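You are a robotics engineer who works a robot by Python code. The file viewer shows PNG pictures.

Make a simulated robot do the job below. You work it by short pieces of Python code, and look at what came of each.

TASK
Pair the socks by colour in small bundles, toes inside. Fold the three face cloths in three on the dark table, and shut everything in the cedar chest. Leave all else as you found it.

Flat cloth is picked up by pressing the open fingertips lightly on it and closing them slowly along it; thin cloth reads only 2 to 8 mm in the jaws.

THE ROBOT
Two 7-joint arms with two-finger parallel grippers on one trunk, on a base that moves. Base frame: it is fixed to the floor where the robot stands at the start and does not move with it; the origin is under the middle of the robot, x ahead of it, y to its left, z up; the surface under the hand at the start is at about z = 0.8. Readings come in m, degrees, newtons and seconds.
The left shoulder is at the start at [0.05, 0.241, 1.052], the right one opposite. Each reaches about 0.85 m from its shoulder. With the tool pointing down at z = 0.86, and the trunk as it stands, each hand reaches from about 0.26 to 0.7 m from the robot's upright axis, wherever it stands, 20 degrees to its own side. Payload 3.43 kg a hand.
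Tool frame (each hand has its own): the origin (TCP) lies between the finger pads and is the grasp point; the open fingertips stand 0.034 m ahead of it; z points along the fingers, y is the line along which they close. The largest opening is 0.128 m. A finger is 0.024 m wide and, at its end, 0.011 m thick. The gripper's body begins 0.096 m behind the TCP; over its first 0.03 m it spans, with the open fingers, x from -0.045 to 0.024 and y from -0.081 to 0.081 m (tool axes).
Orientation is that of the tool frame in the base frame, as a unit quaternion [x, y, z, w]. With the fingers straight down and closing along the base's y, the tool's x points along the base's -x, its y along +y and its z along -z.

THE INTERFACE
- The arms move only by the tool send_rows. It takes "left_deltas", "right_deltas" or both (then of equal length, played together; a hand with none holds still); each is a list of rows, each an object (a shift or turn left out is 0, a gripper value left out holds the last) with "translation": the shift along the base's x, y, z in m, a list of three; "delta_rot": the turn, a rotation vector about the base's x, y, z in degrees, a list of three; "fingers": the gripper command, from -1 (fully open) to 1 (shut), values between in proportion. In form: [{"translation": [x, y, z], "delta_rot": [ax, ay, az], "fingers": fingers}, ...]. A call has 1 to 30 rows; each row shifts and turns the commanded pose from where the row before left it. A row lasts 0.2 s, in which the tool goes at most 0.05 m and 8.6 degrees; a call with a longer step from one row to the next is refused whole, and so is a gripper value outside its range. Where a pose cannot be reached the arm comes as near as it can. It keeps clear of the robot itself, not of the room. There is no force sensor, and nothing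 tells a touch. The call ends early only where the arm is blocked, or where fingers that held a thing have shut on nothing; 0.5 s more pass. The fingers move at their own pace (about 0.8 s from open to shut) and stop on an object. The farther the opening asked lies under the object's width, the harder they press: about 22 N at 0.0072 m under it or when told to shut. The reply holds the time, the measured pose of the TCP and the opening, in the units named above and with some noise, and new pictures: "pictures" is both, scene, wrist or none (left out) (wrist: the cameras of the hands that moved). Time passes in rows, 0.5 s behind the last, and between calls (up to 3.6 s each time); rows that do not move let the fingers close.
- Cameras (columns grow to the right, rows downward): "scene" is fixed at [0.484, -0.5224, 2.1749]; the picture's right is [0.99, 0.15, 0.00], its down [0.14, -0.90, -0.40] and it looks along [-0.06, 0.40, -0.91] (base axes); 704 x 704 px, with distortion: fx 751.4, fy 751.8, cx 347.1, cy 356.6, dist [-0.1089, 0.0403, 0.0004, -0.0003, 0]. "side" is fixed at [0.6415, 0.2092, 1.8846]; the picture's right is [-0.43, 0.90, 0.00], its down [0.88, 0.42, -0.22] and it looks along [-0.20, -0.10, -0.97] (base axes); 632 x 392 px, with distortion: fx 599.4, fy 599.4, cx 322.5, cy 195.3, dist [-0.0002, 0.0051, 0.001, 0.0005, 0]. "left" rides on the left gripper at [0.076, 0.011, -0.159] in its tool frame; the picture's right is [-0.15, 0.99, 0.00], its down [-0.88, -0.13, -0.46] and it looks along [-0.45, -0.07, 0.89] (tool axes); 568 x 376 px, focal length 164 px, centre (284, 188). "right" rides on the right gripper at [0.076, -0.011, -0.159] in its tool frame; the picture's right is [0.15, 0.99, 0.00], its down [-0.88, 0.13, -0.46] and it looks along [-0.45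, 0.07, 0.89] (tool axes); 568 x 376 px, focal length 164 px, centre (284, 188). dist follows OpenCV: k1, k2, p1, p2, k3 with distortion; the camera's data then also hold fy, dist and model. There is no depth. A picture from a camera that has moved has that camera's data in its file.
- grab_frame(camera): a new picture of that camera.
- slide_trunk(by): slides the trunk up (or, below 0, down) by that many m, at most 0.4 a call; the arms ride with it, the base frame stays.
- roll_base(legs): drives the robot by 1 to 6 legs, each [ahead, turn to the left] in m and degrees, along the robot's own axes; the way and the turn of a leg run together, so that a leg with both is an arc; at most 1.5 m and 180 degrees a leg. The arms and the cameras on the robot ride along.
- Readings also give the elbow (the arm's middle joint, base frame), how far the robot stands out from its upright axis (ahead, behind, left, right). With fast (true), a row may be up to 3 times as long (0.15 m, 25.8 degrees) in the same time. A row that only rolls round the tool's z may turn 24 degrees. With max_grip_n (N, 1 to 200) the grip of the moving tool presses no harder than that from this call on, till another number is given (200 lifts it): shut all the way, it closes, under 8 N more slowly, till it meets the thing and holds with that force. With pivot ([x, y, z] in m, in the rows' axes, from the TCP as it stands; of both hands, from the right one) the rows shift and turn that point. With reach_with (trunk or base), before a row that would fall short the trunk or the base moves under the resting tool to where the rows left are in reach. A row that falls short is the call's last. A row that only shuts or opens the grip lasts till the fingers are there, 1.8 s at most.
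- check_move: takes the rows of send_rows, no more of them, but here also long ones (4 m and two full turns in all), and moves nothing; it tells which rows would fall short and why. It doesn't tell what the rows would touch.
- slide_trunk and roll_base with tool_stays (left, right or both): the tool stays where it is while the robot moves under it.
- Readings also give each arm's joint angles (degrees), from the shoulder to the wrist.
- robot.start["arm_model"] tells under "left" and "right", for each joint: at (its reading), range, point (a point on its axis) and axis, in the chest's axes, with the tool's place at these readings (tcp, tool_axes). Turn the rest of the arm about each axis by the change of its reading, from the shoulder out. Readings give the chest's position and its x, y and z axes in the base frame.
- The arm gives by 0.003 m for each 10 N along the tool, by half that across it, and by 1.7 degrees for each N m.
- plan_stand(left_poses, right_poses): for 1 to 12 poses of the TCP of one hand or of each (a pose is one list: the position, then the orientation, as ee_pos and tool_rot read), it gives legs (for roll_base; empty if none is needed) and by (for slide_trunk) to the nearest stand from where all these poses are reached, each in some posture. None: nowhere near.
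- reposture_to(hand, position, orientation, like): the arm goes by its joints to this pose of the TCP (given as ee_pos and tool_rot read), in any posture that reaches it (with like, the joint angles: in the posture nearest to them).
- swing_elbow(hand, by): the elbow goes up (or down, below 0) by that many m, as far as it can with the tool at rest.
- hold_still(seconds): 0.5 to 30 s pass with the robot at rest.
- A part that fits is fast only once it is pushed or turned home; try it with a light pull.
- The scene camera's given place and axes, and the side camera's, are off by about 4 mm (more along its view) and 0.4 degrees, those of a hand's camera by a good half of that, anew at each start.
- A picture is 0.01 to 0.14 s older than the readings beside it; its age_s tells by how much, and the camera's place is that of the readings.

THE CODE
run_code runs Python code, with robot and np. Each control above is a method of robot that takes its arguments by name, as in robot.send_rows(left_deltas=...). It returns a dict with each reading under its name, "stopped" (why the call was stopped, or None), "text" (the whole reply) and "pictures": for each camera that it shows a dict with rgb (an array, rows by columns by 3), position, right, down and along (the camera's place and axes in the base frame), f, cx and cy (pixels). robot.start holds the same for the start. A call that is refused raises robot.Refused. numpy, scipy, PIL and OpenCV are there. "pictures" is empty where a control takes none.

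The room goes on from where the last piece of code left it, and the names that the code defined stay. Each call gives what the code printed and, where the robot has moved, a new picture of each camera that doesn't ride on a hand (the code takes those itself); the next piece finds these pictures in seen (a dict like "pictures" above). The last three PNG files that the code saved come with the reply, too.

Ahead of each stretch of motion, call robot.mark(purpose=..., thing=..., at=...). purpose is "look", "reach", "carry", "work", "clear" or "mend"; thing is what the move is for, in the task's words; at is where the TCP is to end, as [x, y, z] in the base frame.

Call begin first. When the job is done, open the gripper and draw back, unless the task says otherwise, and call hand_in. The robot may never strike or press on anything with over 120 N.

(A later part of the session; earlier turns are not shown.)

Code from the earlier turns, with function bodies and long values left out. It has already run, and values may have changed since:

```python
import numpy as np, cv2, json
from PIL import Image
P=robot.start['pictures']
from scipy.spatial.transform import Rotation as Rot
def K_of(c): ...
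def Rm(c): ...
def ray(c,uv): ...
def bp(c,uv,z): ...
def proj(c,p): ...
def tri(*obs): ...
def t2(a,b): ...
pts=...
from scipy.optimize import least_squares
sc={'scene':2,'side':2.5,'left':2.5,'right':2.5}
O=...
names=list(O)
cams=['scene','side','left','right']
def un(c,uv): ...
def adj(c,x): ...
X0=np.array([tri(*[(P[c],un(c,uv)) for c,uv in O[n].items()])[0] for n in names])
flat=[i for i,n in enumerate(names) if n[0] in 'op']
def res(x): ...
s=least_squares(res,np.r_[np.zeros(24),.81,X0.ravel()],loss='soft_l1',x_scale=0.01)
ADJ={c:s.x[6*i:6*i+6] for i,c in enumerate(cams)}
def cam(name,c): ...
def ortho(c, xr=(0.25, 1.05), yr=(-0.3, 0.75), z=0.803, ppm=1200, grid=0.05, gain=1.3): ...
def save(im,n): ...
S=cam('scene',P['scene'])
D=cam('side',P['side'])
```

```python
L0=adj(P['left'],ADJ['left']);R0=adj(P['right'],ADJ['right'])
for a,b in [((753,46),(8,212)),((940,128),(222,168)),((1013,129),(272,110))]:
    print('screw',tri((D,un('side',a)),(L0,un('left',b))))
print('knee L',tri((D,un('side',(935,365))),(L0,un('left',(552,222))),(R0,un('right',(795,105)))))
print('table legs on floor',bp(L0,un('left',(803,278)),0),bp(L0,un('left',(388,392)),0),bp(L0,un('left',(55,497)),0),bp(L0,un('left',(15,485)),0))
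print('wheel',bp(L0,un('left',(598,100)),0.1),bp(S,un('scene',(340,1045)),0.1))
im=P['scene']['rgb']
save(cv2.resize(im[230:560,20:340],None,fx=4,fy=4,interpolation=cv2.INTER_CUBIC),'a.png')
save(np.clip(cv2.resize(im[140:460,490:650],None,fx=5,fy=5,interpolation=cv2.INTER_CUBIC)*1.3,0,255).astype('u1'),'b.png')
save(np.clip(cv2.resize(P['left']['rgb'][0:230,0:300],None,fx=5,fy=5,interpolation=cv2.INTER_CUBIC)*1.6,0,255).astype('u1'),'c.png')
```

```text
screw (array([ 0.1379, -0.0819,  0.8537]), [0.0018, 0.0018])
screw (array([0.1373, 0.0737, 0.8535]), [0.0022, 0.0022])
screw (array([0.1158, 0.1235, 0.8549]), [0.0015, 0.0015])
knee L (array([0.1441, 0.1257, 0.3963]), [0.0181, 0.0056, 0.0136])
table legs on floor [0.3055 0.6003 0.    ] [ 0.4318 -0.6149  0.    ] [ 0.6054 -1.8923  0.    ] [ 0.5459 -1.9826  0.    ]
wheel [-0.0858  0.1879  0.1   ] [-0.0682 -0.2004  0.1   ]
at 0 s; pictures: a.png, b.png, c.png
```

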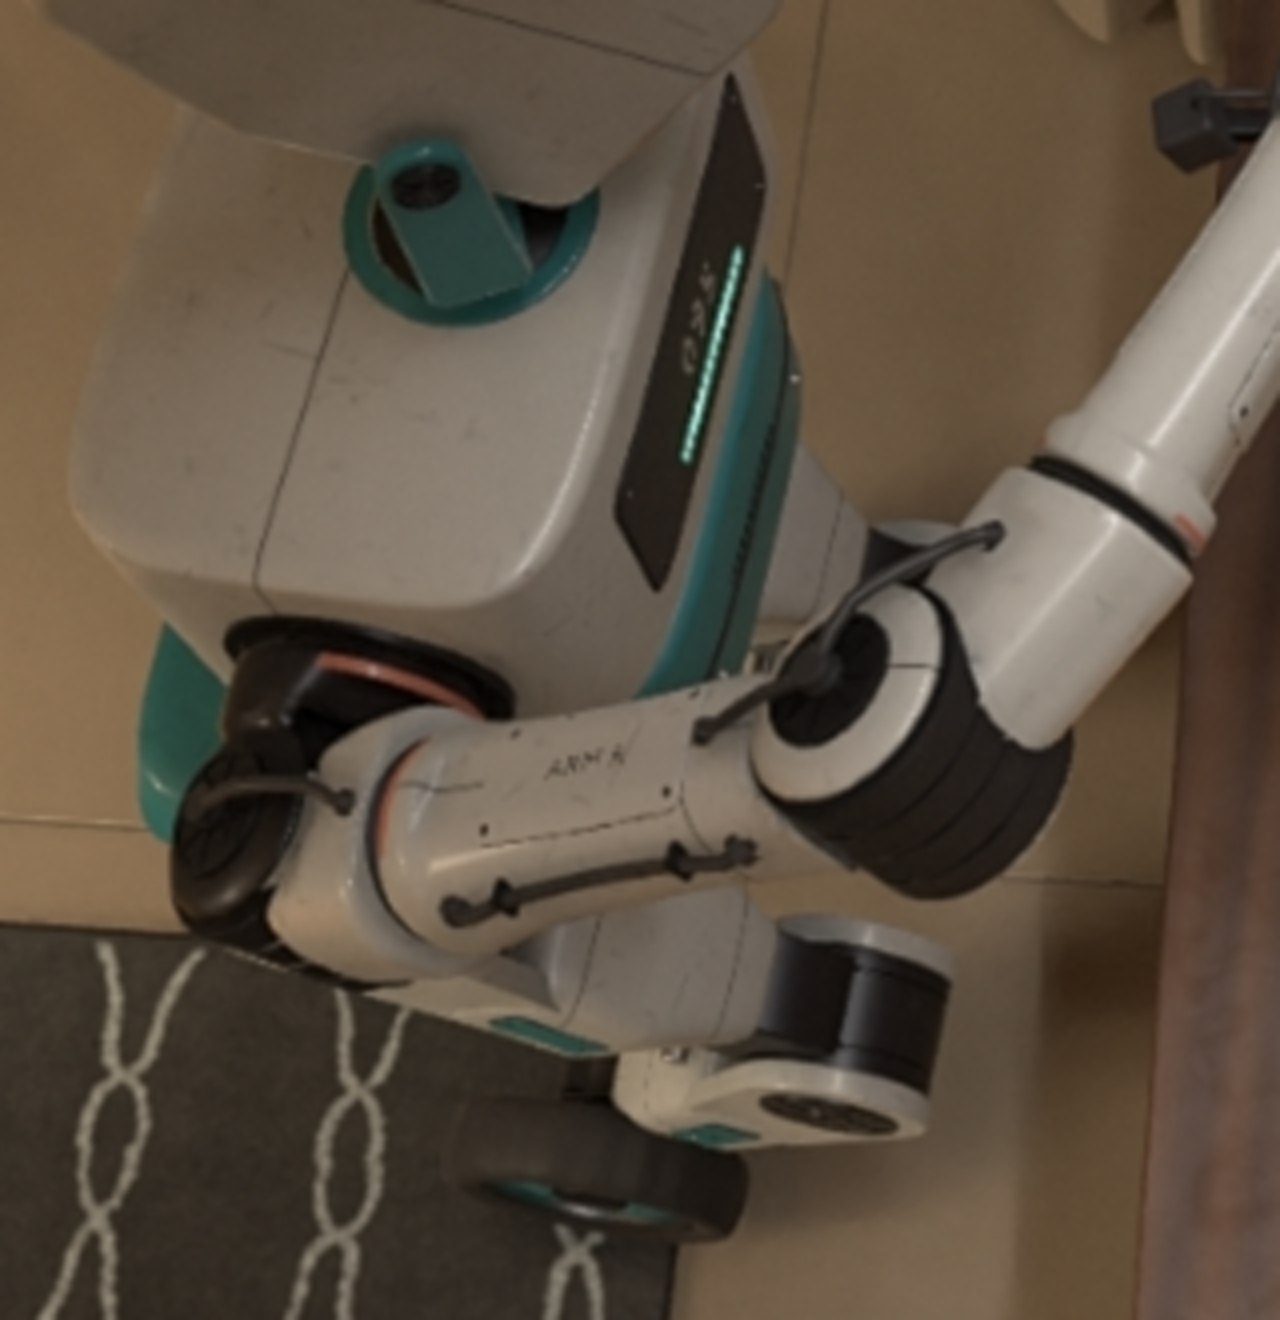

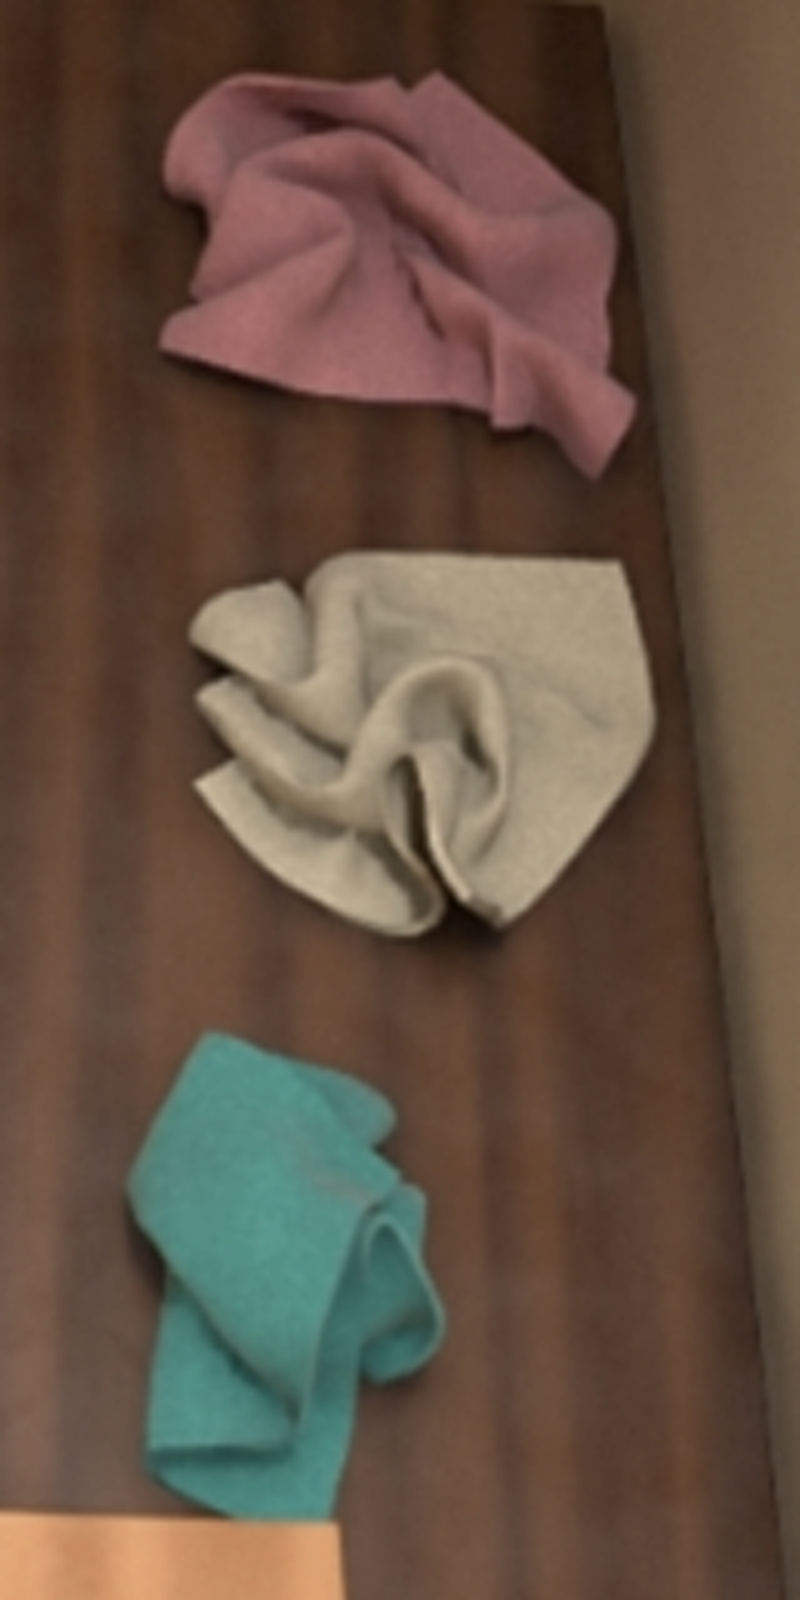

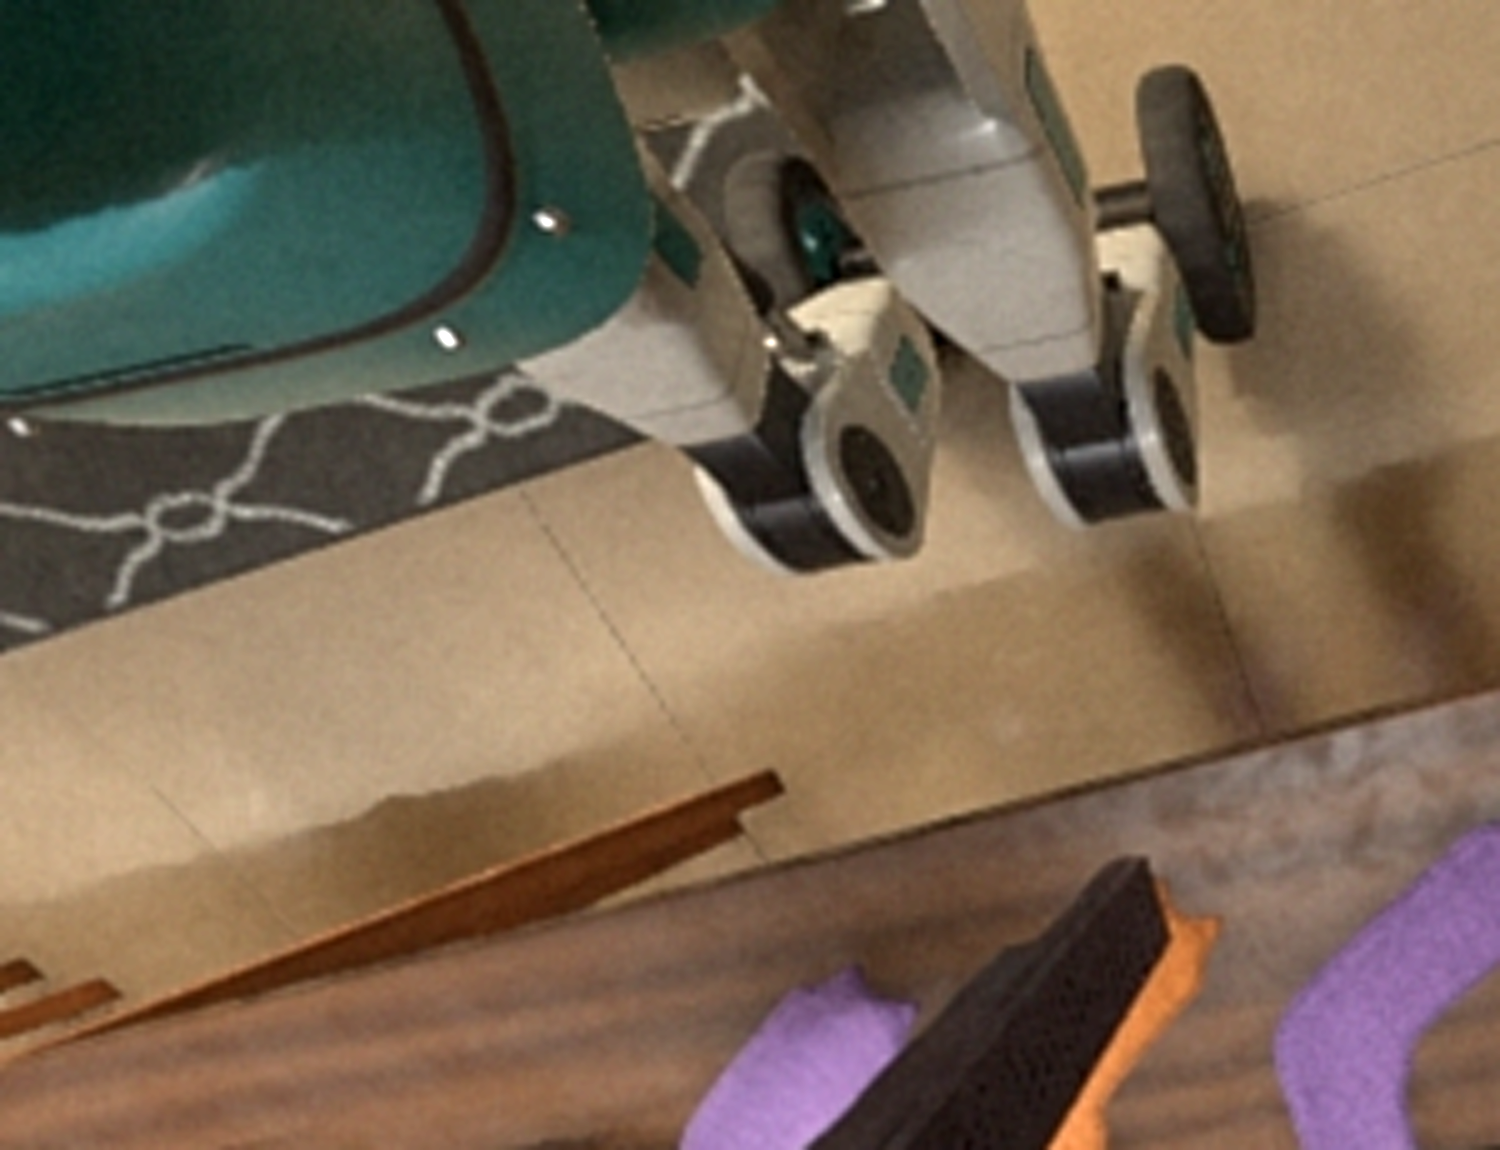

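```python
from scipy.interpolate import PchipInterpolator
from scipy.spatial.transform import Slerp
AM=robot.start['arm_model']; ST=dict(robot.start)
DOWN=Rot.from_quat([0,1,0,0])
def ori(yaw=0,tilt=0,tdir=0):
    """tool down, turned by yaw about z, then its fingers leaned by tilt towards heading tdir"""
    a=np.radians(tdir);ax=np.array([np.sin(a),-np.cos(a),0])
    return Rot.from_rotvec(ax*np.radians(tilt))*Rot.from_euler('z',yaw,degrees=True)*DOWN
def fk(h,q):
    m=AM[h];R=np.eye(3);t=np.zeros(3);pts=[]
    for i in range(7):
        a=np.array(m['axis'][i],float);a/=np.linalg.norm(a);p=np.array(m['point'][i])
        pts.append(R@p+t)
        Ri=Rot.from_rotvec(a*np.radians(q[i]-m['at'][i])).as_matrix()
        t=R@(p-Ri@p)+t;R=R@Ri
    return R@np.array(m['tcp'])+t,R@np.array(m['tool_axes']).T,np.array(pts)
def ik(h,p,r,base,q0=None,cz=1.052):
    Rb=Rot.from_euler('z',base[2],degrees=True).as_matrix();o=np.array([base[0],base[1],cz])
    pl=Rb.T@(np.array(p)-o);Rl=Rb.T@r.as_matrix()
    q0=np.array(AM[h]['at'] if q0 is None else q0,float);rg=np.array(AM[h]['range'])
    def f(q):
        a,B,pts=fk(h,q)
        return np.r_[(a-pl)*1000,Rot.from_matrix(B@Rl.T).as_rotvec()*200,(q-q0)*0.004]
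    s=least_squares(f,np.clip(q0,rg[:,0]+2.1,rg[:,1]-2.1),bounds=(rg[:,0]+2,rg[:,1]-2))
    return s.x,np.linalg.norm(s.fun[:3]),np.degrees(np.linalg.norm(s.fun[3:6])/200),fk(h,s.x)[2]@Rb.T+o
for h in('left','right'):
    m=AM[h];p=np.array(m['point']);print(h,np.linalg.norm(p[3]-p[1]),np.linalg.norm(p[5]-p[3]))
base=(0.115,0.03,30)
q=None
for n,p,r in [('p1 cuff',(0.635,-0.07,.834),ori(-90)),('p2 cuff',(0.60,0.295,.834),ori(-90)),('o2 cuff',(0.588,0.485,.834),ori(-85)),('o2 cuff t',(0.588,0.485,.834),ori(-85,20,90)),('o2 cuff t',(0.588,0.485,.834),ori(-85,20,60)),('o2 cuff t',(0.588,0.485,.834),ori(-85,25,60)),('o1 cuff',(0.62,0.122,.834),ori(-85))]:
    q,e,er,pts=ik('right',p,r,base,q);print(n,q.round(0),round(e,1),round(er,1),pts[3].round(2))
for y in(40,-140):
  q=None
  for n,p,r in [('p1 toe',(0.42,0.04,.834),ori(y)),('p2 toe',(0.385,0.40,.834),ori(y)),('o2 toe',(0.36,0.57,.834),ori(y)),('o1 toe',(0.40,0.21,.834),ori(y))]:
    q,e,er,pts=ik('left',p,r,base,q);print(y,n,q.round(0),round(e,1),round(er,1),pts[3].round(2))
```

```text
left 0.31063153413650724 0.3006348782160846
right 0.3105978911712055 0.30064136441946904
p1 cuff [ 119.   70. -120.  114.  -83.   83.  -19.] 0.0 0.0 [ 0.52 -0.35  1.1 ]
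p2 cuff [ 101.    3. -108.   58.  -71.   82.   -8.] 0.0 0.0 [0.54 0.   1.11]
o2 cuff [ 91. -21. -90.  24. -90.  76. -20.] 45.4 14.9 [0.46 0.1  1.06]
o2 cuff t [ 90. -21. -90.  20. -84.  67. -25.] 13.8 4.3 [0.46 0.1  1.05]
o2 cuff t [ 90. -21. -90.  27. -97.  67. -16.] 12.4 3.9 [0.46 0.1  1.05]
o2 cuff t [ 89. -21. -90.  28. -99.  65. -14.] 4.1 1.3 [0.46 0.1  1.05]
o1 cuff [ 96.  38. -95.  96. -85.  88.  -7.] 0.0 0.0 [ 0.59 -0.18  1.08]
40 p1 toe [-64. 145.  71. 137.  99. -41. 108.] 141.7 31.7 [0.17 0.52 1.16]
40 p2 toe [-62. 139.  59. 112. 106. -72.  73.] 0.0 0.0 [0.13 0.54 1.16]
40 o2 toe [-63. 125.  55.  94. 105. -78.  43.] 0.0 0.0 [0.07 0.56 1.13]
40 o1 toe [-64. 145.  68. 128. 102. -59.  98.] 48.7 14.2 [0.17 0.53 1.16]
-140 p1 toe [-64. 145.  71. 137.  99. -41. -72.] 141.7 31.7 [0.17 0.52 1.16]
-140 p2 toe [ -62.  139.   59.  112.  106.  -72. -107.] 0.0 0.0 [0.13 0.54 1.16]
-140 o2 toe [ -63.  125.   55.   94.  105.  -78. -137.] 0.0 0.0 [0.07 0.56 1.13]
-140 o1 toe [-64. 145.  68. 128. 102. -59. -82.] 48.7 14.2 [0.17 0.53 1.16]
at 0 s; pictures: none, as the robot has not moved
```

```python
rng=np.random.default_rng(0)
def sols(h,p,r,base,n=40,cz=1.052):
    rg=np.array(AM[h]['range']);out=[]
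    for i in range(n):
        q0=rng.uniform(rg[:,0],rg[:,1]);q,e,er,pts=ik(h,p,r,base,q0,cz)
        if e<1 and er<.5: out.append((q,pts[3]))
    return out
for q,e in sols('left',(0.42,0.04,.834),ori(40),(0.115,0.03,30),60): print(q.round(0),e.round(2))
print()
for q,e in sols('left',(0.36,0.57,.834),ori(40),(0.115,0.03,30),30): print(q.round(0),e.round(2))
```

```text
[ 130.  -21. -113.   95.  132.  -56.  104.] [0.29 0.26 1.23]
[  70.  -17.  -73.   95.   71. -113.  115.] [0.33 0.3  0.96]
[ 96. -14. -91.  95. -85.  88. -62.] [0.34 0.33 1.08]
[ 116.  -17. -104.   95.  -65.   68.  -67.] [0.32 0.3  1.18]
[  70.  -17.  -73.   95.   71. -113.  115.] [0.33 0.3  0.96]
[ 130.  -21. -113.   95.  132.  -56.  104.] [0.29 0.26 1.23]
[ 91. -14. -88.  95.  91. -92. 119.] [0.34 0.33 1.06]
[  75.  -16.  -76.   95.   76. -108.  117.] [0.34 0.31 0.98]
[  70.  -17.  -73.   95.   71. -113.  115.] [0.33 0.3  0.96]
[ 117.  -17. -105.   95.  116.  -67.  112.] [0.32 0.3  1.18]
[101. -14. -95.  95. -80.  82. -62.] [0.34 0.33 1.11]
[  70.  -17.  -73.   94. -109.  113.  -65.] [0.33 0.3  0.96]
[  70.  -17.  -73.   95.   71. -113.  115.] [0.33 0.3  0.96]
[104. -14. -96.  95. 103. -80. 117.] [0.33 0.32 1.12]
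[105. -15. -97.  95. 104. -78. 117.] [0.33 0.32 1.13]
[ 114.  -16. -103.   95.  -67.   70.  -66.] [0.32 0.31 1.17]
[ 109.  -15. -100.   95.  -72.   74.  -64.] [0.33 0.32 1.15]
[ 110.  -15. -101.   95.  109.  -73.  115.] [0.33 0.32 1.15]
[ 130.  -21. -113.   95.  132.  -56.  104.] [0.29 0.26 1.23]
[ 89. -14. -86.  95. -91.  94. -61.] [0.34 0.33 1.05]
[  70.  -17.  -73.   95.   71. -113.  115.] [0.33 0.3  0.96]
[  70.  -17.  -73.   95.   71. -113.  115.] [0.33 0.3  0.96]
[ 97. -14. -92.  95.  97. -86. 118.] [0.34 0.33 1.09]
[ 130.  -21. -113.   95.  -48.   56.  -76.] [0.29 0.26 1.23]
[  70.  -17.  -73.   95.   71. -113.  115.] [0.33 0.3  0.96]
[107. -15. -99.  95. 106. -76. 116.] [0.33 0.32 1.14]
[ 114.  -16. -103.   95.  -67.   70.  -66.] [0.32 0.31 1.17]

[124. -21. 134.  94.  57.  62. 138.] [0.31 0.31 1.2 ]
[-42. 145.  16.  94. 134. -55.  29.] [0.11 0.51 1.23]
[  59.   51.  -42.   94.   71. -113.   41.] [0.08 0.56 0.96]
[  59.   51.  -42.   94.   71. -113.   41.] [0.08 0.56 0.96]
[-42. 145.  16.  94. 134. -55.  29.] [0.11 0.51 1.23]
[ 130.   48. -145.   94.  -64.   67. -142.] [0.08 0.54 1.18]
[ 106.   58. -109.   94.  -82.   84. -136.] [0.06 0.57 1.1 ]
[ -42.  144.   17.   94.  -47.   56. -150.] [0.11 0.51 1.23]
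[-48. 135.  30.  94. 120. -64.  37.] [0.09 0.54 1.19]
[ -42.  145.   16.   94.  -46.   55. -151.] [0.11 0.51 1.23]
[  59.   51.  -42.   94.   71. -113.   41.] [0.08 0.56 0.96]
[ 124.  -21.  134.   94. -123.  -62.  -42.] [0.31 0.31 1.2 ]
[ 130.   48. -145.   94.  -64.   67. -142.] [0.08 0.54 1.18]
at 0 s; pictures: none, as the robot has not moved
```

```python
ZT=0.800
CMD={}
def upd(r,sync=True):
    ST.update({k:v for k,v in r.items() if k not in('pictures',)})
    if sync:
        for h in('left','right'):
            CMD[h]=[np.array(ST[h+'_ee_pos'],float),Rot.from_quat(ST[h+'_tool_rot']),CMD[h][2] if h in CMD else 0.128]
    return r
upd(robot.start)
def w2f(w): return float(np.clip(1-2*w/0.128,-1,1))
def tcp(tip,r): return np.array(tip,float)-0.034*r.apply([0,0,1])
def tip_of(h): return np.array(ST[h+'_ee_pos'])+0.034*Rot.from_quat(ST[h+'_tool_rot']).apply([0,0,1])
def show(r=None):
    for h in('left','right'):
        print(h,'tip',tip_of(h),'w',ST[h+'_width'],'err mm',((np.array(ST[h+'_ee_pos'])-CMD[h][0])*1000).round(1),'q',np.round(ST[h+'_joint angles']),'elb',ST[h+'_elbow'])
    print('t',ST['time_s'],'stopped',ST['stopped'],'base',ST['robot x, y, heading'],'chest',ST['chest position'])
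robot.mark(purpose='reach',thing='purple sock',at=[0.635,-0.07,0.834])
r=upd(robot.roll_base(legs=[[0.12,32]]))
print(r['text'])
```

```text
time_s: 2.1
left_ee_pos: [0.1871, 0.5003, 1.0133]
left_tool_rot: [-0.273, 0.962, 0.0, 0.0]
left_width: 0.1278
left_joint angles: [6.3, 118.2, 18.2, 118.6, 126.7, -96.2, 33.7]
left_elbow: [-0.11, 0.495, 1.205]
right_ee_pos: [0.4617, 0.3015, 1.0437]
right_tool_rot: [-0.273, 0.962, 0.001, 0.0]
right_width: 0.1278
right_joint angles: [125.4, -0.5, -97.7, 66.0, -54.5, 97.4, -113.6]
right_elbow: [0.487, 0.006, 1.229]
trunk travel left (down, up): [-0.223, 0.178]
robot x, y, heading: [0.1145, 0.0306, 32.2]
stands out: [0.48, 0.28, 0.58, 0.29]
chest position: [0.1138, 0.0323, 1.052]
chest axes: [[0.8511, 0.525, -0.0001], [-0.525, 0.8511, 0.0001], [0.0001, 0.0, 1.0]]
at 2 s; pictures: scene, side
```

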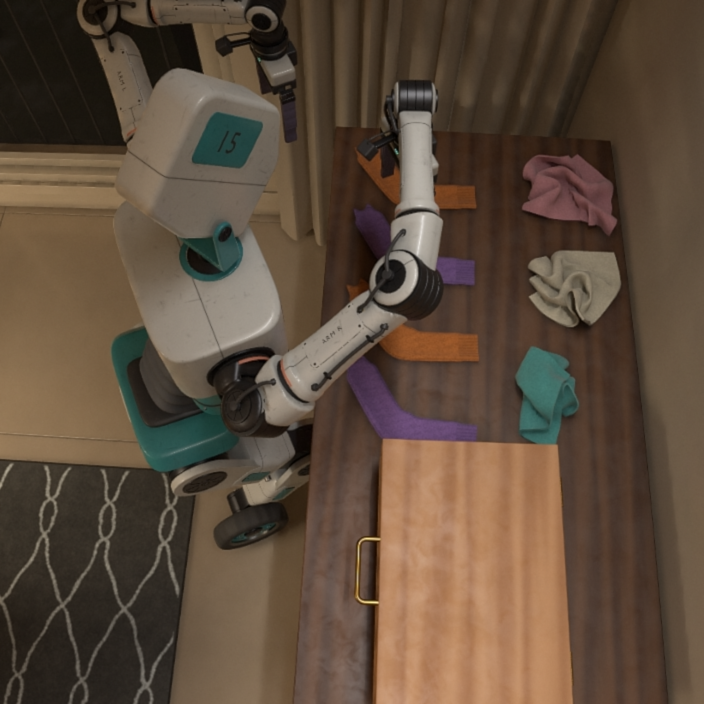

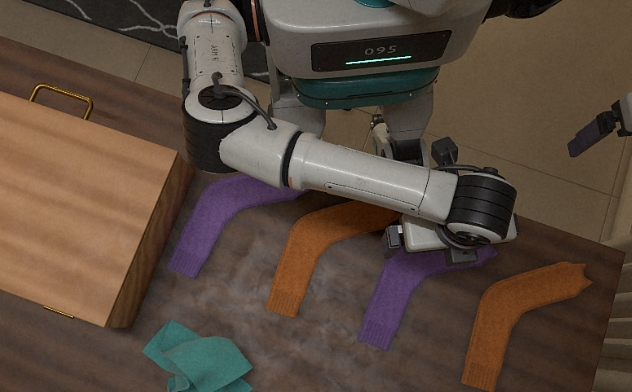

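```python
def masks(im):
    hsv=cv2.cvtColor(cv2.GaussianBlur(im,(0,0),1.2),cv2.COLOR_RGB2HSV).astype(int);H,Sa,V=hsv[...,0],hsv[...,1],hsv[...,2]
    return H,Sa,V
xr=(0.28,0.72);yr=(-0.13,0.65);ppm=1500
im=ortho(D,xr,yr,z=0.804,ppm=ppm,grid=0,gain=1)
H,Sa,V=masks(im)
mo=((H<20)&(H>5)&(Sa>165)&(V>70));mp=((H>120)&(H<165)&(Sa>75)&(V>55))
SOCK={}
vis=ortho(D,xr,yr,z=0.804,ppm=ppm,grid=0.05,gain=1.4)
for nm,m in(('o',mo),('p',mp)):
    m=cv2.morphologyEx(m.astype('u1'),cv2.MORPH_OPEN,np.ones((3,3)))
    cs,_=cv2.findContours(m,cv2.RETR_EXTERNAL,cv2.CHAIN_APPROX_NONE)
    cs=sorted([c for c in cs if cv2.contourArea(c)>15000],key=lambda c:-c[:,0,1].mean())
    for i,c in enumerate(cs):
        cv2.drawContours(vis,[c],-1,(0,255,0),1)
        SOCK[nm+str(i+1)]=np.c_[xr[0]+c[:,0,0]/ppm,yr[1]-c[:,0,1]/ppm];print(nm,i+1,cv2.contourArea(c)/ppm**2)
save(vis,'a.png')
from scipy.spatial import cKDTree
def icp(A,B):
    ca,cb=A.mean(0),B.mean(0);T=cKDTree(B)
    def tf(x,A_=A):
        c,s=np.cos(x[2]),np.sin(x[2]);return (np.array(A_)-ca)@np.array([[c,s],[-s,c]])+cb+x[:2]
    s=least_squares(lambda x:T.query(tf(x))[0],np.zeros(3),loss='soft_l1',f_scale=.002,diff_step=None,x_scale=[.01,.01,.05])
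    return (lambda p:tf(s.x,p)),np.degrees(s.x[2]),np.median(s.fun)
TF={}
for a,b in(('o2','o1'),('p1','p2'),('p2','p1'),('p2','o1'),('p2','o2')):
    TF[a,b],ang,e=icp(SOCK[a],SOCK[b]);print(a,b,ang,e)
c=robot.grab_frame(camera='right')['pictures']['right']
save(cv2.resize(c['rgb'],None,fx=2,fy=2,interpolation=cv2.INTER_CUBIC),'b.png')
```

```text
o 1 0.01822111111111111
o 2 0.018654666666666667
p 1 0.018479555555555555
p 2 0.01859777777777778
o2 o1 -1.1213131803495602 0.0006186885463312269
p1 p2 1.046735229022079 0.00047206159693637074
p2 p1 -0.9312680409889934 0.000493983186030116
p2 o1 3.8014578856458647 0.0005965269029681308
p2 o2 5.021244958415871 0.00043746599121212854
at 2 s; pictures: a.png, b.png
```

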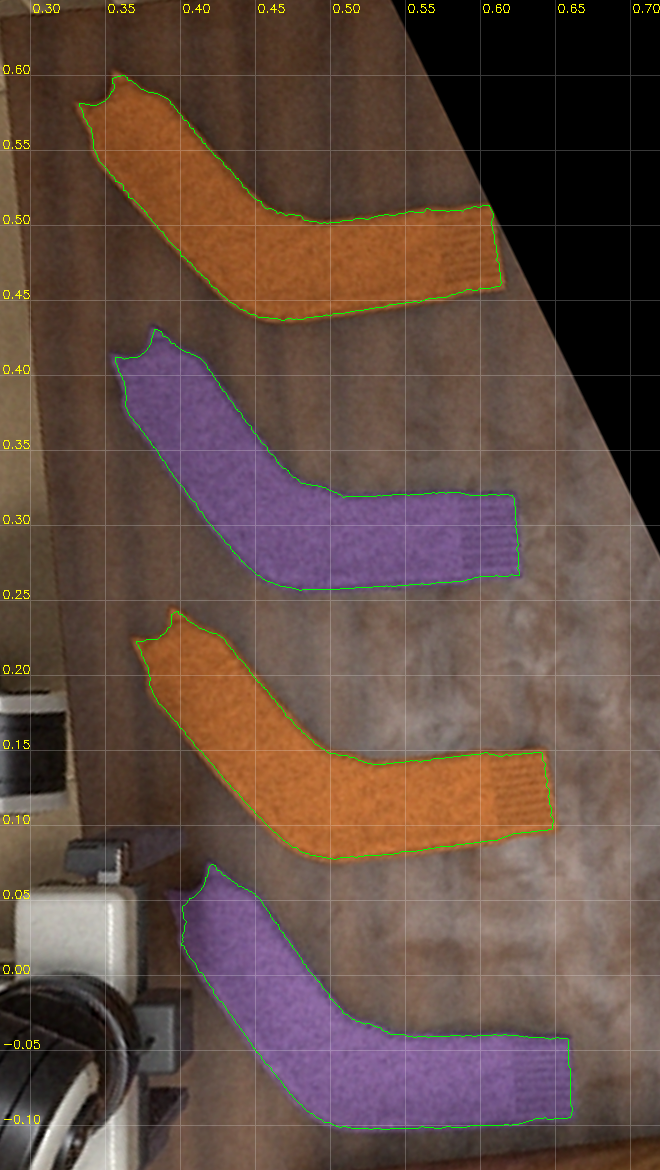

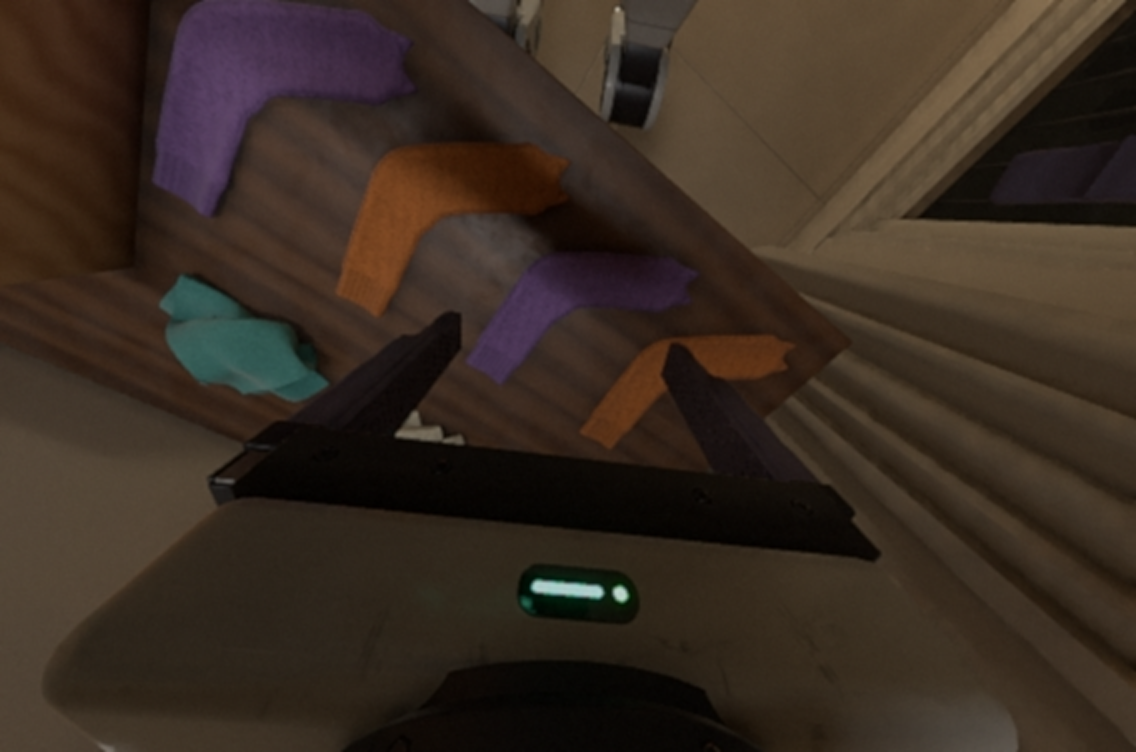

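```python
print('curtain',tri((S,un('scene',(597,482))),(L0,un('left',(890,165)))),tri((S,un('scene',(640,490))),(L0,un('left',(885,210)))))
for uv in [(890,165),(885,210),(885,245),(890,270)]: print(bp(L0,un('left',uv),0.02))
def base_now():
    c=ST['chest position'];a=ST['chest axes'][0];return (c[0],c[1],np.degrees(np.arctan2(a[1],a[0])))
def to_world(p):
    return np.array(ST['chest position'])+np.array(p)@np.array(ST['chest axes'])
def build(h,keys,n):
    """keys: (row, tip xyz or None, Rotation or None, width or None); smooth path through the keys"""
    p0,r0,w0=CMD[h];t0=p0+0.034*r0.apply([0,0,1]);T=np.arange(n+1)
    def chan(i,v0):
        ks=[(0,v0)]+[(k[0],k[i]) for k in keys if len(k)>i and k[i] is not None];return [a for a,b in ks],[b for a,b in ks]
    def pch(ts,vs):
        vs=[np.array(v,float) for v in vs]
        return PchipInterpolator([-1]+ts+[ts[-1]+1,max(n,ts[-1])+2],[vs[0]]+vs+[vs[-1]]*2,axis=0)(T)
    tips=pch(*chan(1,t0))
    ts,rs=chan(2,r0)
    if len(ts)>1:
        s_=pch(ts,list(range(len(ts))));lin=np.interp(T,ts,range(len(ts)))
        rots=Slerp(range(len(ts)),Rot.concatenate(rs))(np.clip(.5*s_+.5*lin,0,len(ts)-1))
    else: rots=Rot.concatenate([r0]*(n+1))
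    ts,ws=chan(3,w0);W=np.interp(T,ts,ws)
    pos=tips-0.034*rots.apply([0,0,1])
    rows=[dict(translation=(pos[i+1]-pos[i]).tolist(),delta_rot=(rots[i+1]*rots[i].inv()).as_rotvec(degrees=True).tolist(),fingers=w2f(W[i+1])) for i in range(n)]
    return rows,pos,rots,W
LAST={}
def play(L=None,R=None,dry=False,pictures=None,check=True,**kw):
    n=max(k[0] for ks in(L,R) if ks for k in ks);assert n<=30,n
    args={};B={}
    for h,ks in(('left',L),('right',R)):
        if ks:
            B[h]=build(h,ks,n);args[h+'_deltas']=B[h][0]
            mt=max(np.linalg.norm(r['translation']) for r in B[h][0]);mr=max(np.linalg.norm(r['delta_rot']) for r in B[h][0])
            if dry or mt>.05 or mr>8.6: print(h,'max step',round(mt,3),round(mr,1))
    if check or dry:
        c=robot.check_move(**args);LAST['check']=c
        if dry: print(c['text']);return c
        if not check_ok(c): print('CHECK:',c['text']);raise RuntimeError('check failed')
    if pictures: kw['pictures']=pictures
    r=robot.send_rows(**args,**kw);upd(r,sync=False);LAST['r']=r
    for h in B: CMD[h]=[B[h][1][-1],B[h][2][-1],B[h][3][-1]]
    if r['stopped']:
        print('STOPPED',r['text']);show();upd(r);raise RuntimeError('stopped')
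    return r
def U(a): return np.array([np.cos(np.radians(a)),np.sin(np.radians(a)),0])
def V3(p,z): return np.array([p[0],p[1],z],float)
q0=np.array(ST['left_joint angles'])
for tgt in [(0.372,0.555,0.94),(0.34,0.54,0.98)]:
  for like in[(100,60,-100,100,100,-82,-47),(115,62,-120,100,110,-75,-47),(80,70,-70,100,90,-95,-47)]:
    q1,e,er,pts=ik('left',tgt,ori(-47.5),base_now(),like);print(tgt,q1.round(0),round(e,1),pts[3].round(2))
    for s_ in(.25,.5,.75):
        a,Bm,pp=fk('left',q0+(q1-q0)*s_);print('   ',to_world(a).round(3),to_world(pp[5]).round(3),to_world(pp[3]).round(3))
```

```text
curtain (array([ 0.1003,  0.815 , -0.0081]), [0.0052, 0.0052]) (array([0.1845, 0.7975, 0.015 ]), [0.0009, 0.0009])
[0.0985 0.8033 0.02  ]
[0.1855 0.796  0.02  ]
[0.2598 0.7993 0.02  ]
[0.3179 0.8144 0.02  ]
(0.372, 0.555, 0.94) [111.  51. -98.  88. 103. -99. -42.] 0.0 [0.08 0.56 1.13]
    [0.181 0.552 0.977] [0.132 0.595 1.203] [-0.143  0.515  1.112]
    [0.237 0.557 0.928] [0.175 0.636 1.142] [-0.095  0.548  1.044]
    [0.317 0.54  0.911] [0.281 0.614 1.132] [-0.004  0.573  1.048]
(0.372, 0.555, 0.94) [ 124.   49. -118.   88.  112.  -90.  -45.] 0.0 [0.07 0.55 1.17]
    [0.188 0.543 0.97 ] [0.132 0.6   1.192] [-0.144  0.516  1.106]
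    [0.257 0.534 0.922] [0.19  0.634 1.125] [-0.087  0.551  1.043]
    [0.336 0.512 0.906] [0.301 0.601 1.122] [0.007 0.573 1.066]
(0.372, 0.555, 0.94) [  93.   50.  -71.   88.   91. -111.  -41.] 0.0 [0.09 0.57 1.07]
    [0.176 0.56  0.984] [0.136 0.589 1.214] [-0.138  0.518  1.113]
    [0.218 0.578 0.936] [0.166 0.635 1.159] [-0.096  0.548  1.04 ]
    [0.296 0.567 0.915] [0.264 0.624 1.142] [-0.006  0.571  1.021]
(0.34, 0.54, 0.98) [ 116.   55.  -96.   94.  106. -104.  -39.] 0.0 [0.05 0.56 1.14]
    [0.175 0.544 0.985] [0.129 0.585 1.213] [-0.146  0.512  1.116]
    [0.223 0.547 0.948] [0.164 0.622 1.165] [-0.103  0.545  1.051]
    [0.294 0.531 0.943] [0.259 0.601 1.166] [-0.019  0.571  1.057]
(0.34, 0.54, 0.98) [ 130.   53. -116.   94.  114.  -96.  -42.] 0.0 [0.04 0.55 1.18]
    [0.181 0.537 0.979] [0.128 0.59  1.202] [-0.147  0.512  1.11 ]
    [0.242 0.527 0.943] [0.178 0.621 1.15 ] [-0.096  0.548  1.05 ]
    [0.313 0.506 0.94 ] [0.278 0.589 1.158] [-0.01   0.571  1.076]
(0.34, 0.54, 0.98) [ 102.   54.  -76.   94.   99. -113.  -37.] 0.0 [0.07 0.57 1.1 ]
    [0.171 0.549 0.989] [0.133 0.58  1.22 ] [-0.142  0.514  1.117]
    [0.209 0.56  0.954] [0.158 0.62  1.176] [-0.103  0.545  1.049]
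    [0.279 0.549 0.946] [0.247 0.606 1.172] [-0.02   0.57   1.039]
at 2 s; pictures: none, as the robot has not moved
```

```python
uF=U(132.5);uL=U(6.5)
toeA=np.array([0.344,0.590,0])-0.040*uF
rL=ori(-47.5)
robot.mark(purpose='reach',thing='orange sock',at=V3(toeA,0.835).tolist())
r=upd(robot.reposture_to(hand='left',position=V3(toeA,0.935).tolist(),orientation=rL.as_quat().tolist(),like=[115,50,-105,88,106,-95,-43]))
print(r['text'])
cuffE=np.array([0.611,0.486,0]);W0=0.05
cA=cuffE-0.058*uL
for t in(22,26,30):
    rR=ori(-83.5,t,96.5)
    play(R=[(12,V3(cA+uL*W0/2,0.86),ori(-70,t,96.5),0.06),(16,V3(cA+uL*W0/2,0.83),rR,W0),(19,V3(cA+uL*W0/2,0.804),rR,W0)],dry=True)
print({k:v for k,v in LAST['check'].items() if k!='text'})
```

```text
time_s: 6.2
left_ee_pos: [0.3711, 0.5605, 0.9347]
left_tool_rot: [0.404, 0.915, 0.0, -0.001]
left_width: 0.1278
left_joint angles: [113.5, 51.4, -102.4, 87.7, 104.2, -96.8, -43.8]
left_elbow: [0.073, 0.561, 1.131]
right_ee_pos: [0.4618, 0.3017, 1.0436]
right_tool_rot: [-0.273, 0.962, 0.001, 0.0]
right_width: 0.1278
right_joint angles: [125.9, -0.6, -98.6, 65.9, -53.7, 97.0, -114.0]
right_elbow: [0.486, 0.006, 1.231]
trunk travel left (down, up): [-0.223, 0.178]
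robot x, y, heading: [0.1148, 0.0308, 32.2]
stands out: [0.58, 0.28, 0.54, 0.29]
chest position: [0.1141, 0.0323, 1.0515]
chest axes: [[0.8508, 0.5254, -0.0001], [-0.5254, 0.8508, 0.0001], [0.0002, 0.0, 1.0]]
right max step 0.031 11.2
right hand would fall short: row 8, 9, 10, 11, 12, 13, 14, 15, 16, 17, 18, 19 (row 8: the arm would meet the robot's body; short by 0.029 m and 10.0 degrees; no clear posture reaches the last pose from here; it does with the base 0.1 m ahead and 0.0 to the left; it does with the tool turned by [12.0, -9.0, -4.0] degrees about the base axes; with reach_with the robot looks for a place from which the rows are in reach)
right max step 0.031 11.3
right hand would fall short: row 9, 10, 11 (row 9: the arm would meet the robot's body; short by 0.027 m and 10.0 degrees; another posture of the arm reaches the last pose; with reach_with the robot looks for a place from which the rows are in reach)
right max step 0.031 11.4
every row is in reach
{'stopped': None, 'every row is in reach': '', 'pictures': {}}
at 6 s; pictures: scene, side
```

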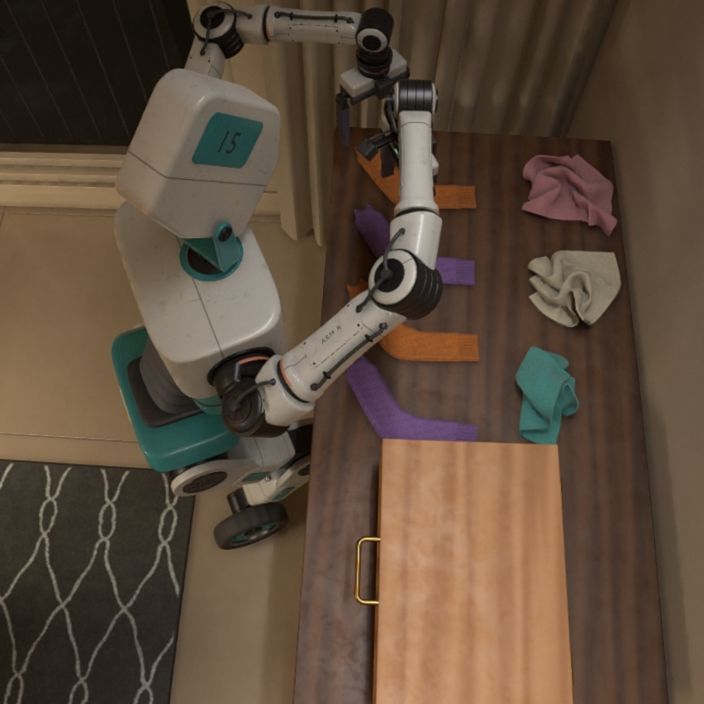

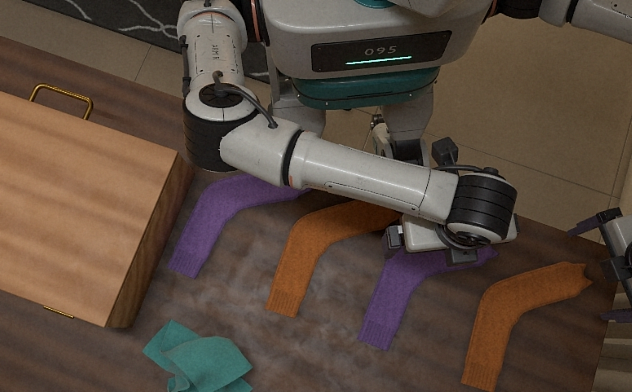

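```python
def check_ok(c): return 'every row is in reach' in c['text']
rR=ori(-83.5,30,96.5)
robot.mark(purpose='reach',thing='orange sock',at=tcp(V3(cA+uL*W0/2,0.806),rR).tolist())
r=play(R=[(13,V3(cA+uL*W0/2-U(96.5)*0.015,0.865),None,0.06),(17,V3(cA+uL*W0/2,0.828),rR,W0)],
       L=[(4,V3(toeA,0.90),rL,None),(17,V3(toeA,0.825),rL,0.046)],pictures='wrist')
show()
def dots(c,pts,s=2.5,col=(0,255,0),gain=1.5,crop=None):
    im=np.clip(cv2.resize(c['rgb'],None,fx=s,fy=s,interpolation=cv2.INTER_CUBIC).astype(float)*gain,0,255).astype('u1')
    if pts is not None and len(pts):
        for uv in proj(c,np.array(pts).reshape(-1,3)):
            if np.all(np.abs(uv)<5000): cv2.circle(im,tuple(int(round(v)) for v in (uv+.5)*s-.5),2,col,-1)
    if crop: im=im[int(crop[1]*s):int(crop[3]*s),int(crop[0]*s):int(crop[2]*s)]
    return im
ol=np.vstack([np.c_[SOCK[k][::25],np.full(len(SOCK[k][::25]),0.804)] for k in SOCK])
PH1=r['pictures']
save(dots(PH1['left'],ol),'a.png');save(dots(PH1['right'],ol),'b.png')
```

```text
right max step 0.026 8.6
left tip [0.3714 0.5603 0.825 ] w 0.0462 err mm [ 0.3 -0.1  0. ] q [ 107.   53. -106.   92.  100.  -88.  -42.] elb [0.07, 0.567, 1.103]
right tip [0.5779 0.482  0.8283] w 0.05 err mm [-0.3 -0.3  0.3] q [ 100.   -7. -112.   42.  -55.   54.  -24.] elb [0.511, 0.061, 1.095]
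t 9.8 stopped None base [0.1148, 0.0308, 32.2] chest [0.1141, 0.0322, 1.0514]
at 10 s; pictures: scene, side, a.png, b.png
```

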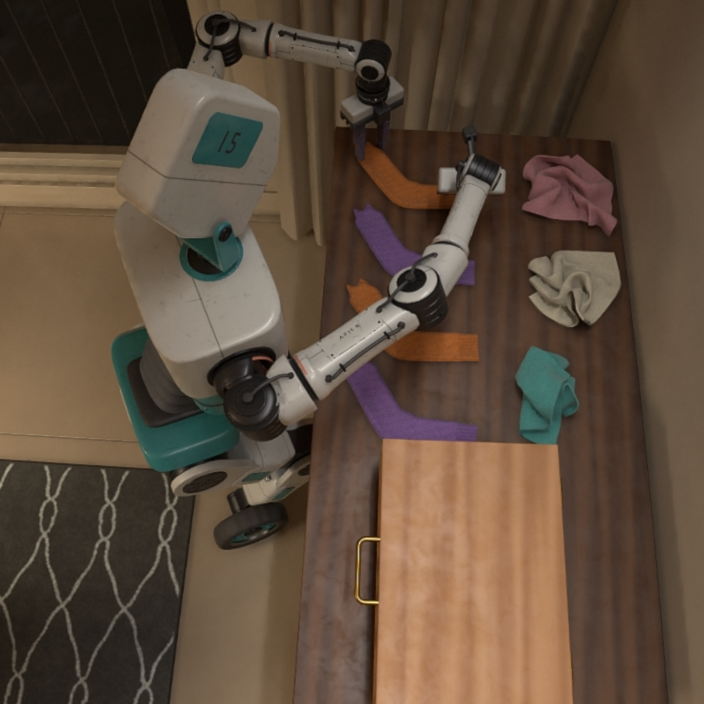

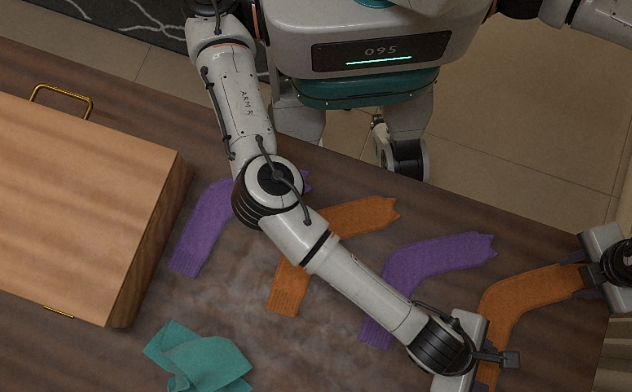

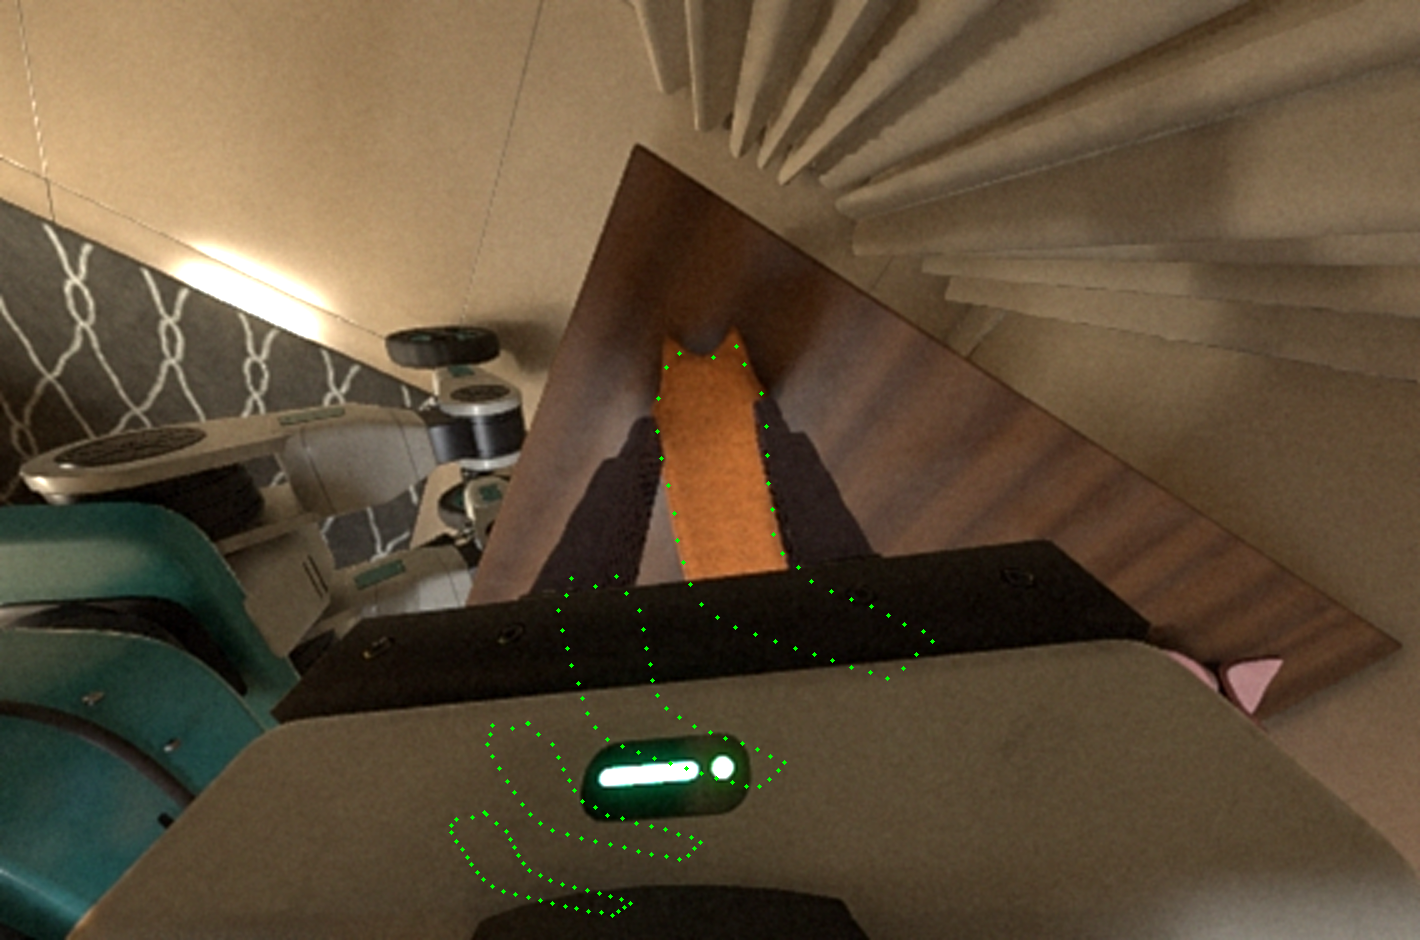

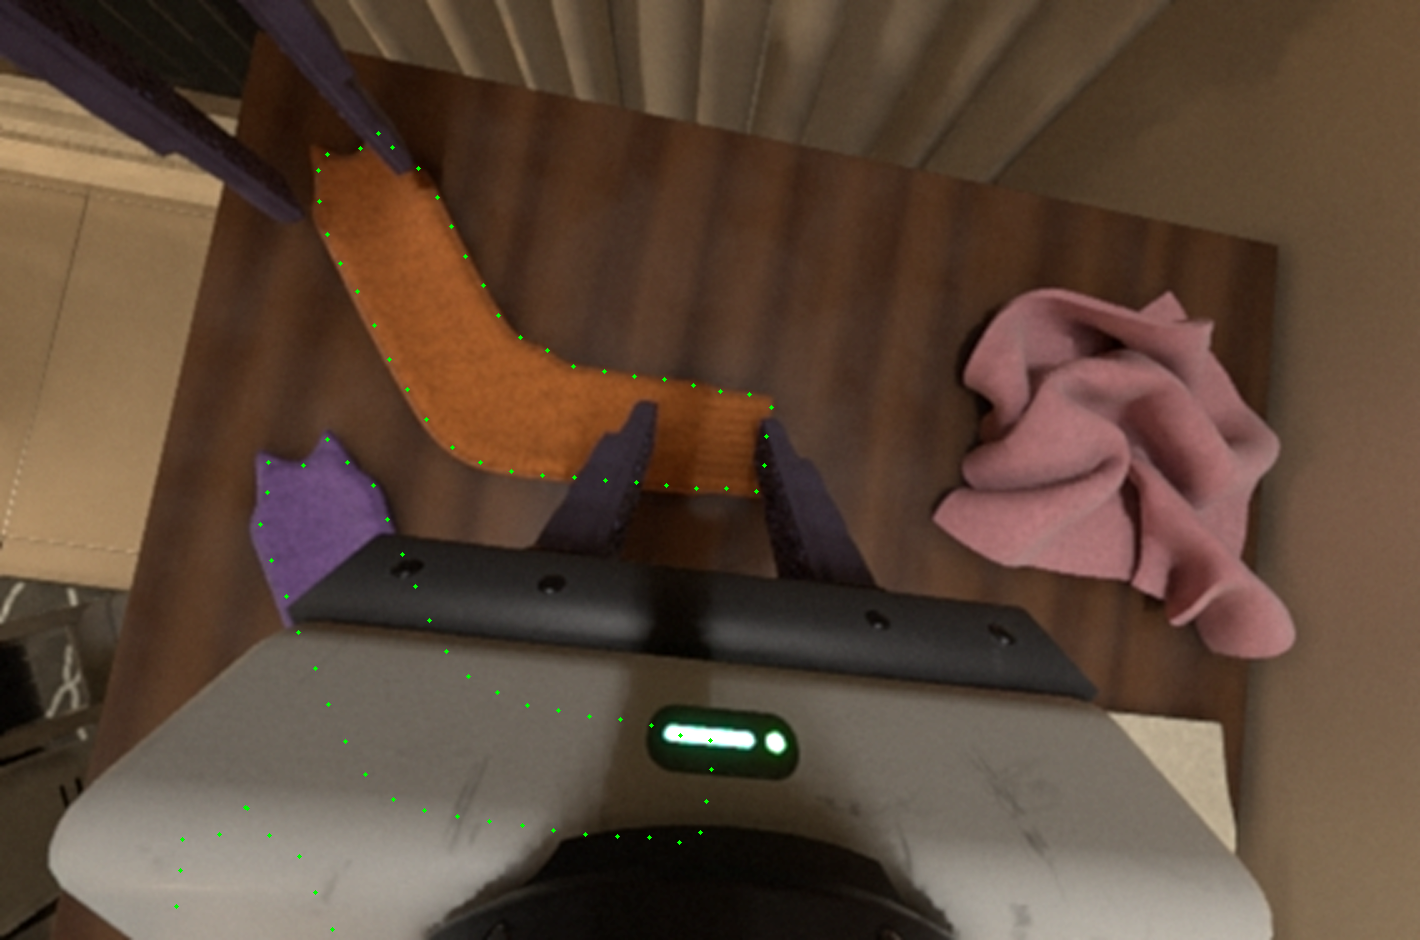

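```python
l1,r1=PH1['left'],PH1['right']
print(tri((l1,un('left',(637,145))),(R0,un('right',(1394,271))),(L0,un('left',(1047,268))),(D,un('side',(1563,632)))))
print(tri((l1,un('left',(1400,645))),(r1,un('right',(1278,246))),(S,un('scene',(1221,282)))))
print(tri((l1,un('left',(665,333))),(r1,un('right',(311,143))),(D,un('side',(1466,659)))))
r=play(R=[(3,V3(cA+uL*W0/2,0.806),rR,W0)],L=[(3,V3(toeA,0.802),rL,0.046)],pictures='wrist')
show()
save(np.hstack([dots(r['pictures']['left'],None,s=4,crop=(200,100,370,250)),dots(r['pictures']['right'],None,s=4,crop=(200,100,370,250))]),'a.png')
```

```text
(array([0.2772, 0.6424, 0.7964]), [0.0007, 0.0003, 0.0002, 0.001])
(array([0.916 , 0.7049, 0.7985]), [0.002, 0.0023, 0.0007])
(array([0.3279, 0.5841, 0.802 ]), [0.0005, 0.0009, 0.0013])
left tip [0.371  0.5605 0.8024] w 0.0462 err mm [-0.1  0.1  0.4] q [ 104.   54. -106.   92.   98.  -85.  -42.] elb [0.071, 0.569, 1.095]
right tip [0.5781 0.4824 0.8079] w 0.05 err mm [-0.1  0.1  1.9] q [  98.   -8. -115.   42.  -53.   52.  -25.] elb [0.51, 0.063, 1.087]
t 10.8 stopped None base [0.1148, 0.0308, 32.2] chest [0.1138, 0.0321, 1.0519]
at 11 s; pictures: scene, side, a.png
```

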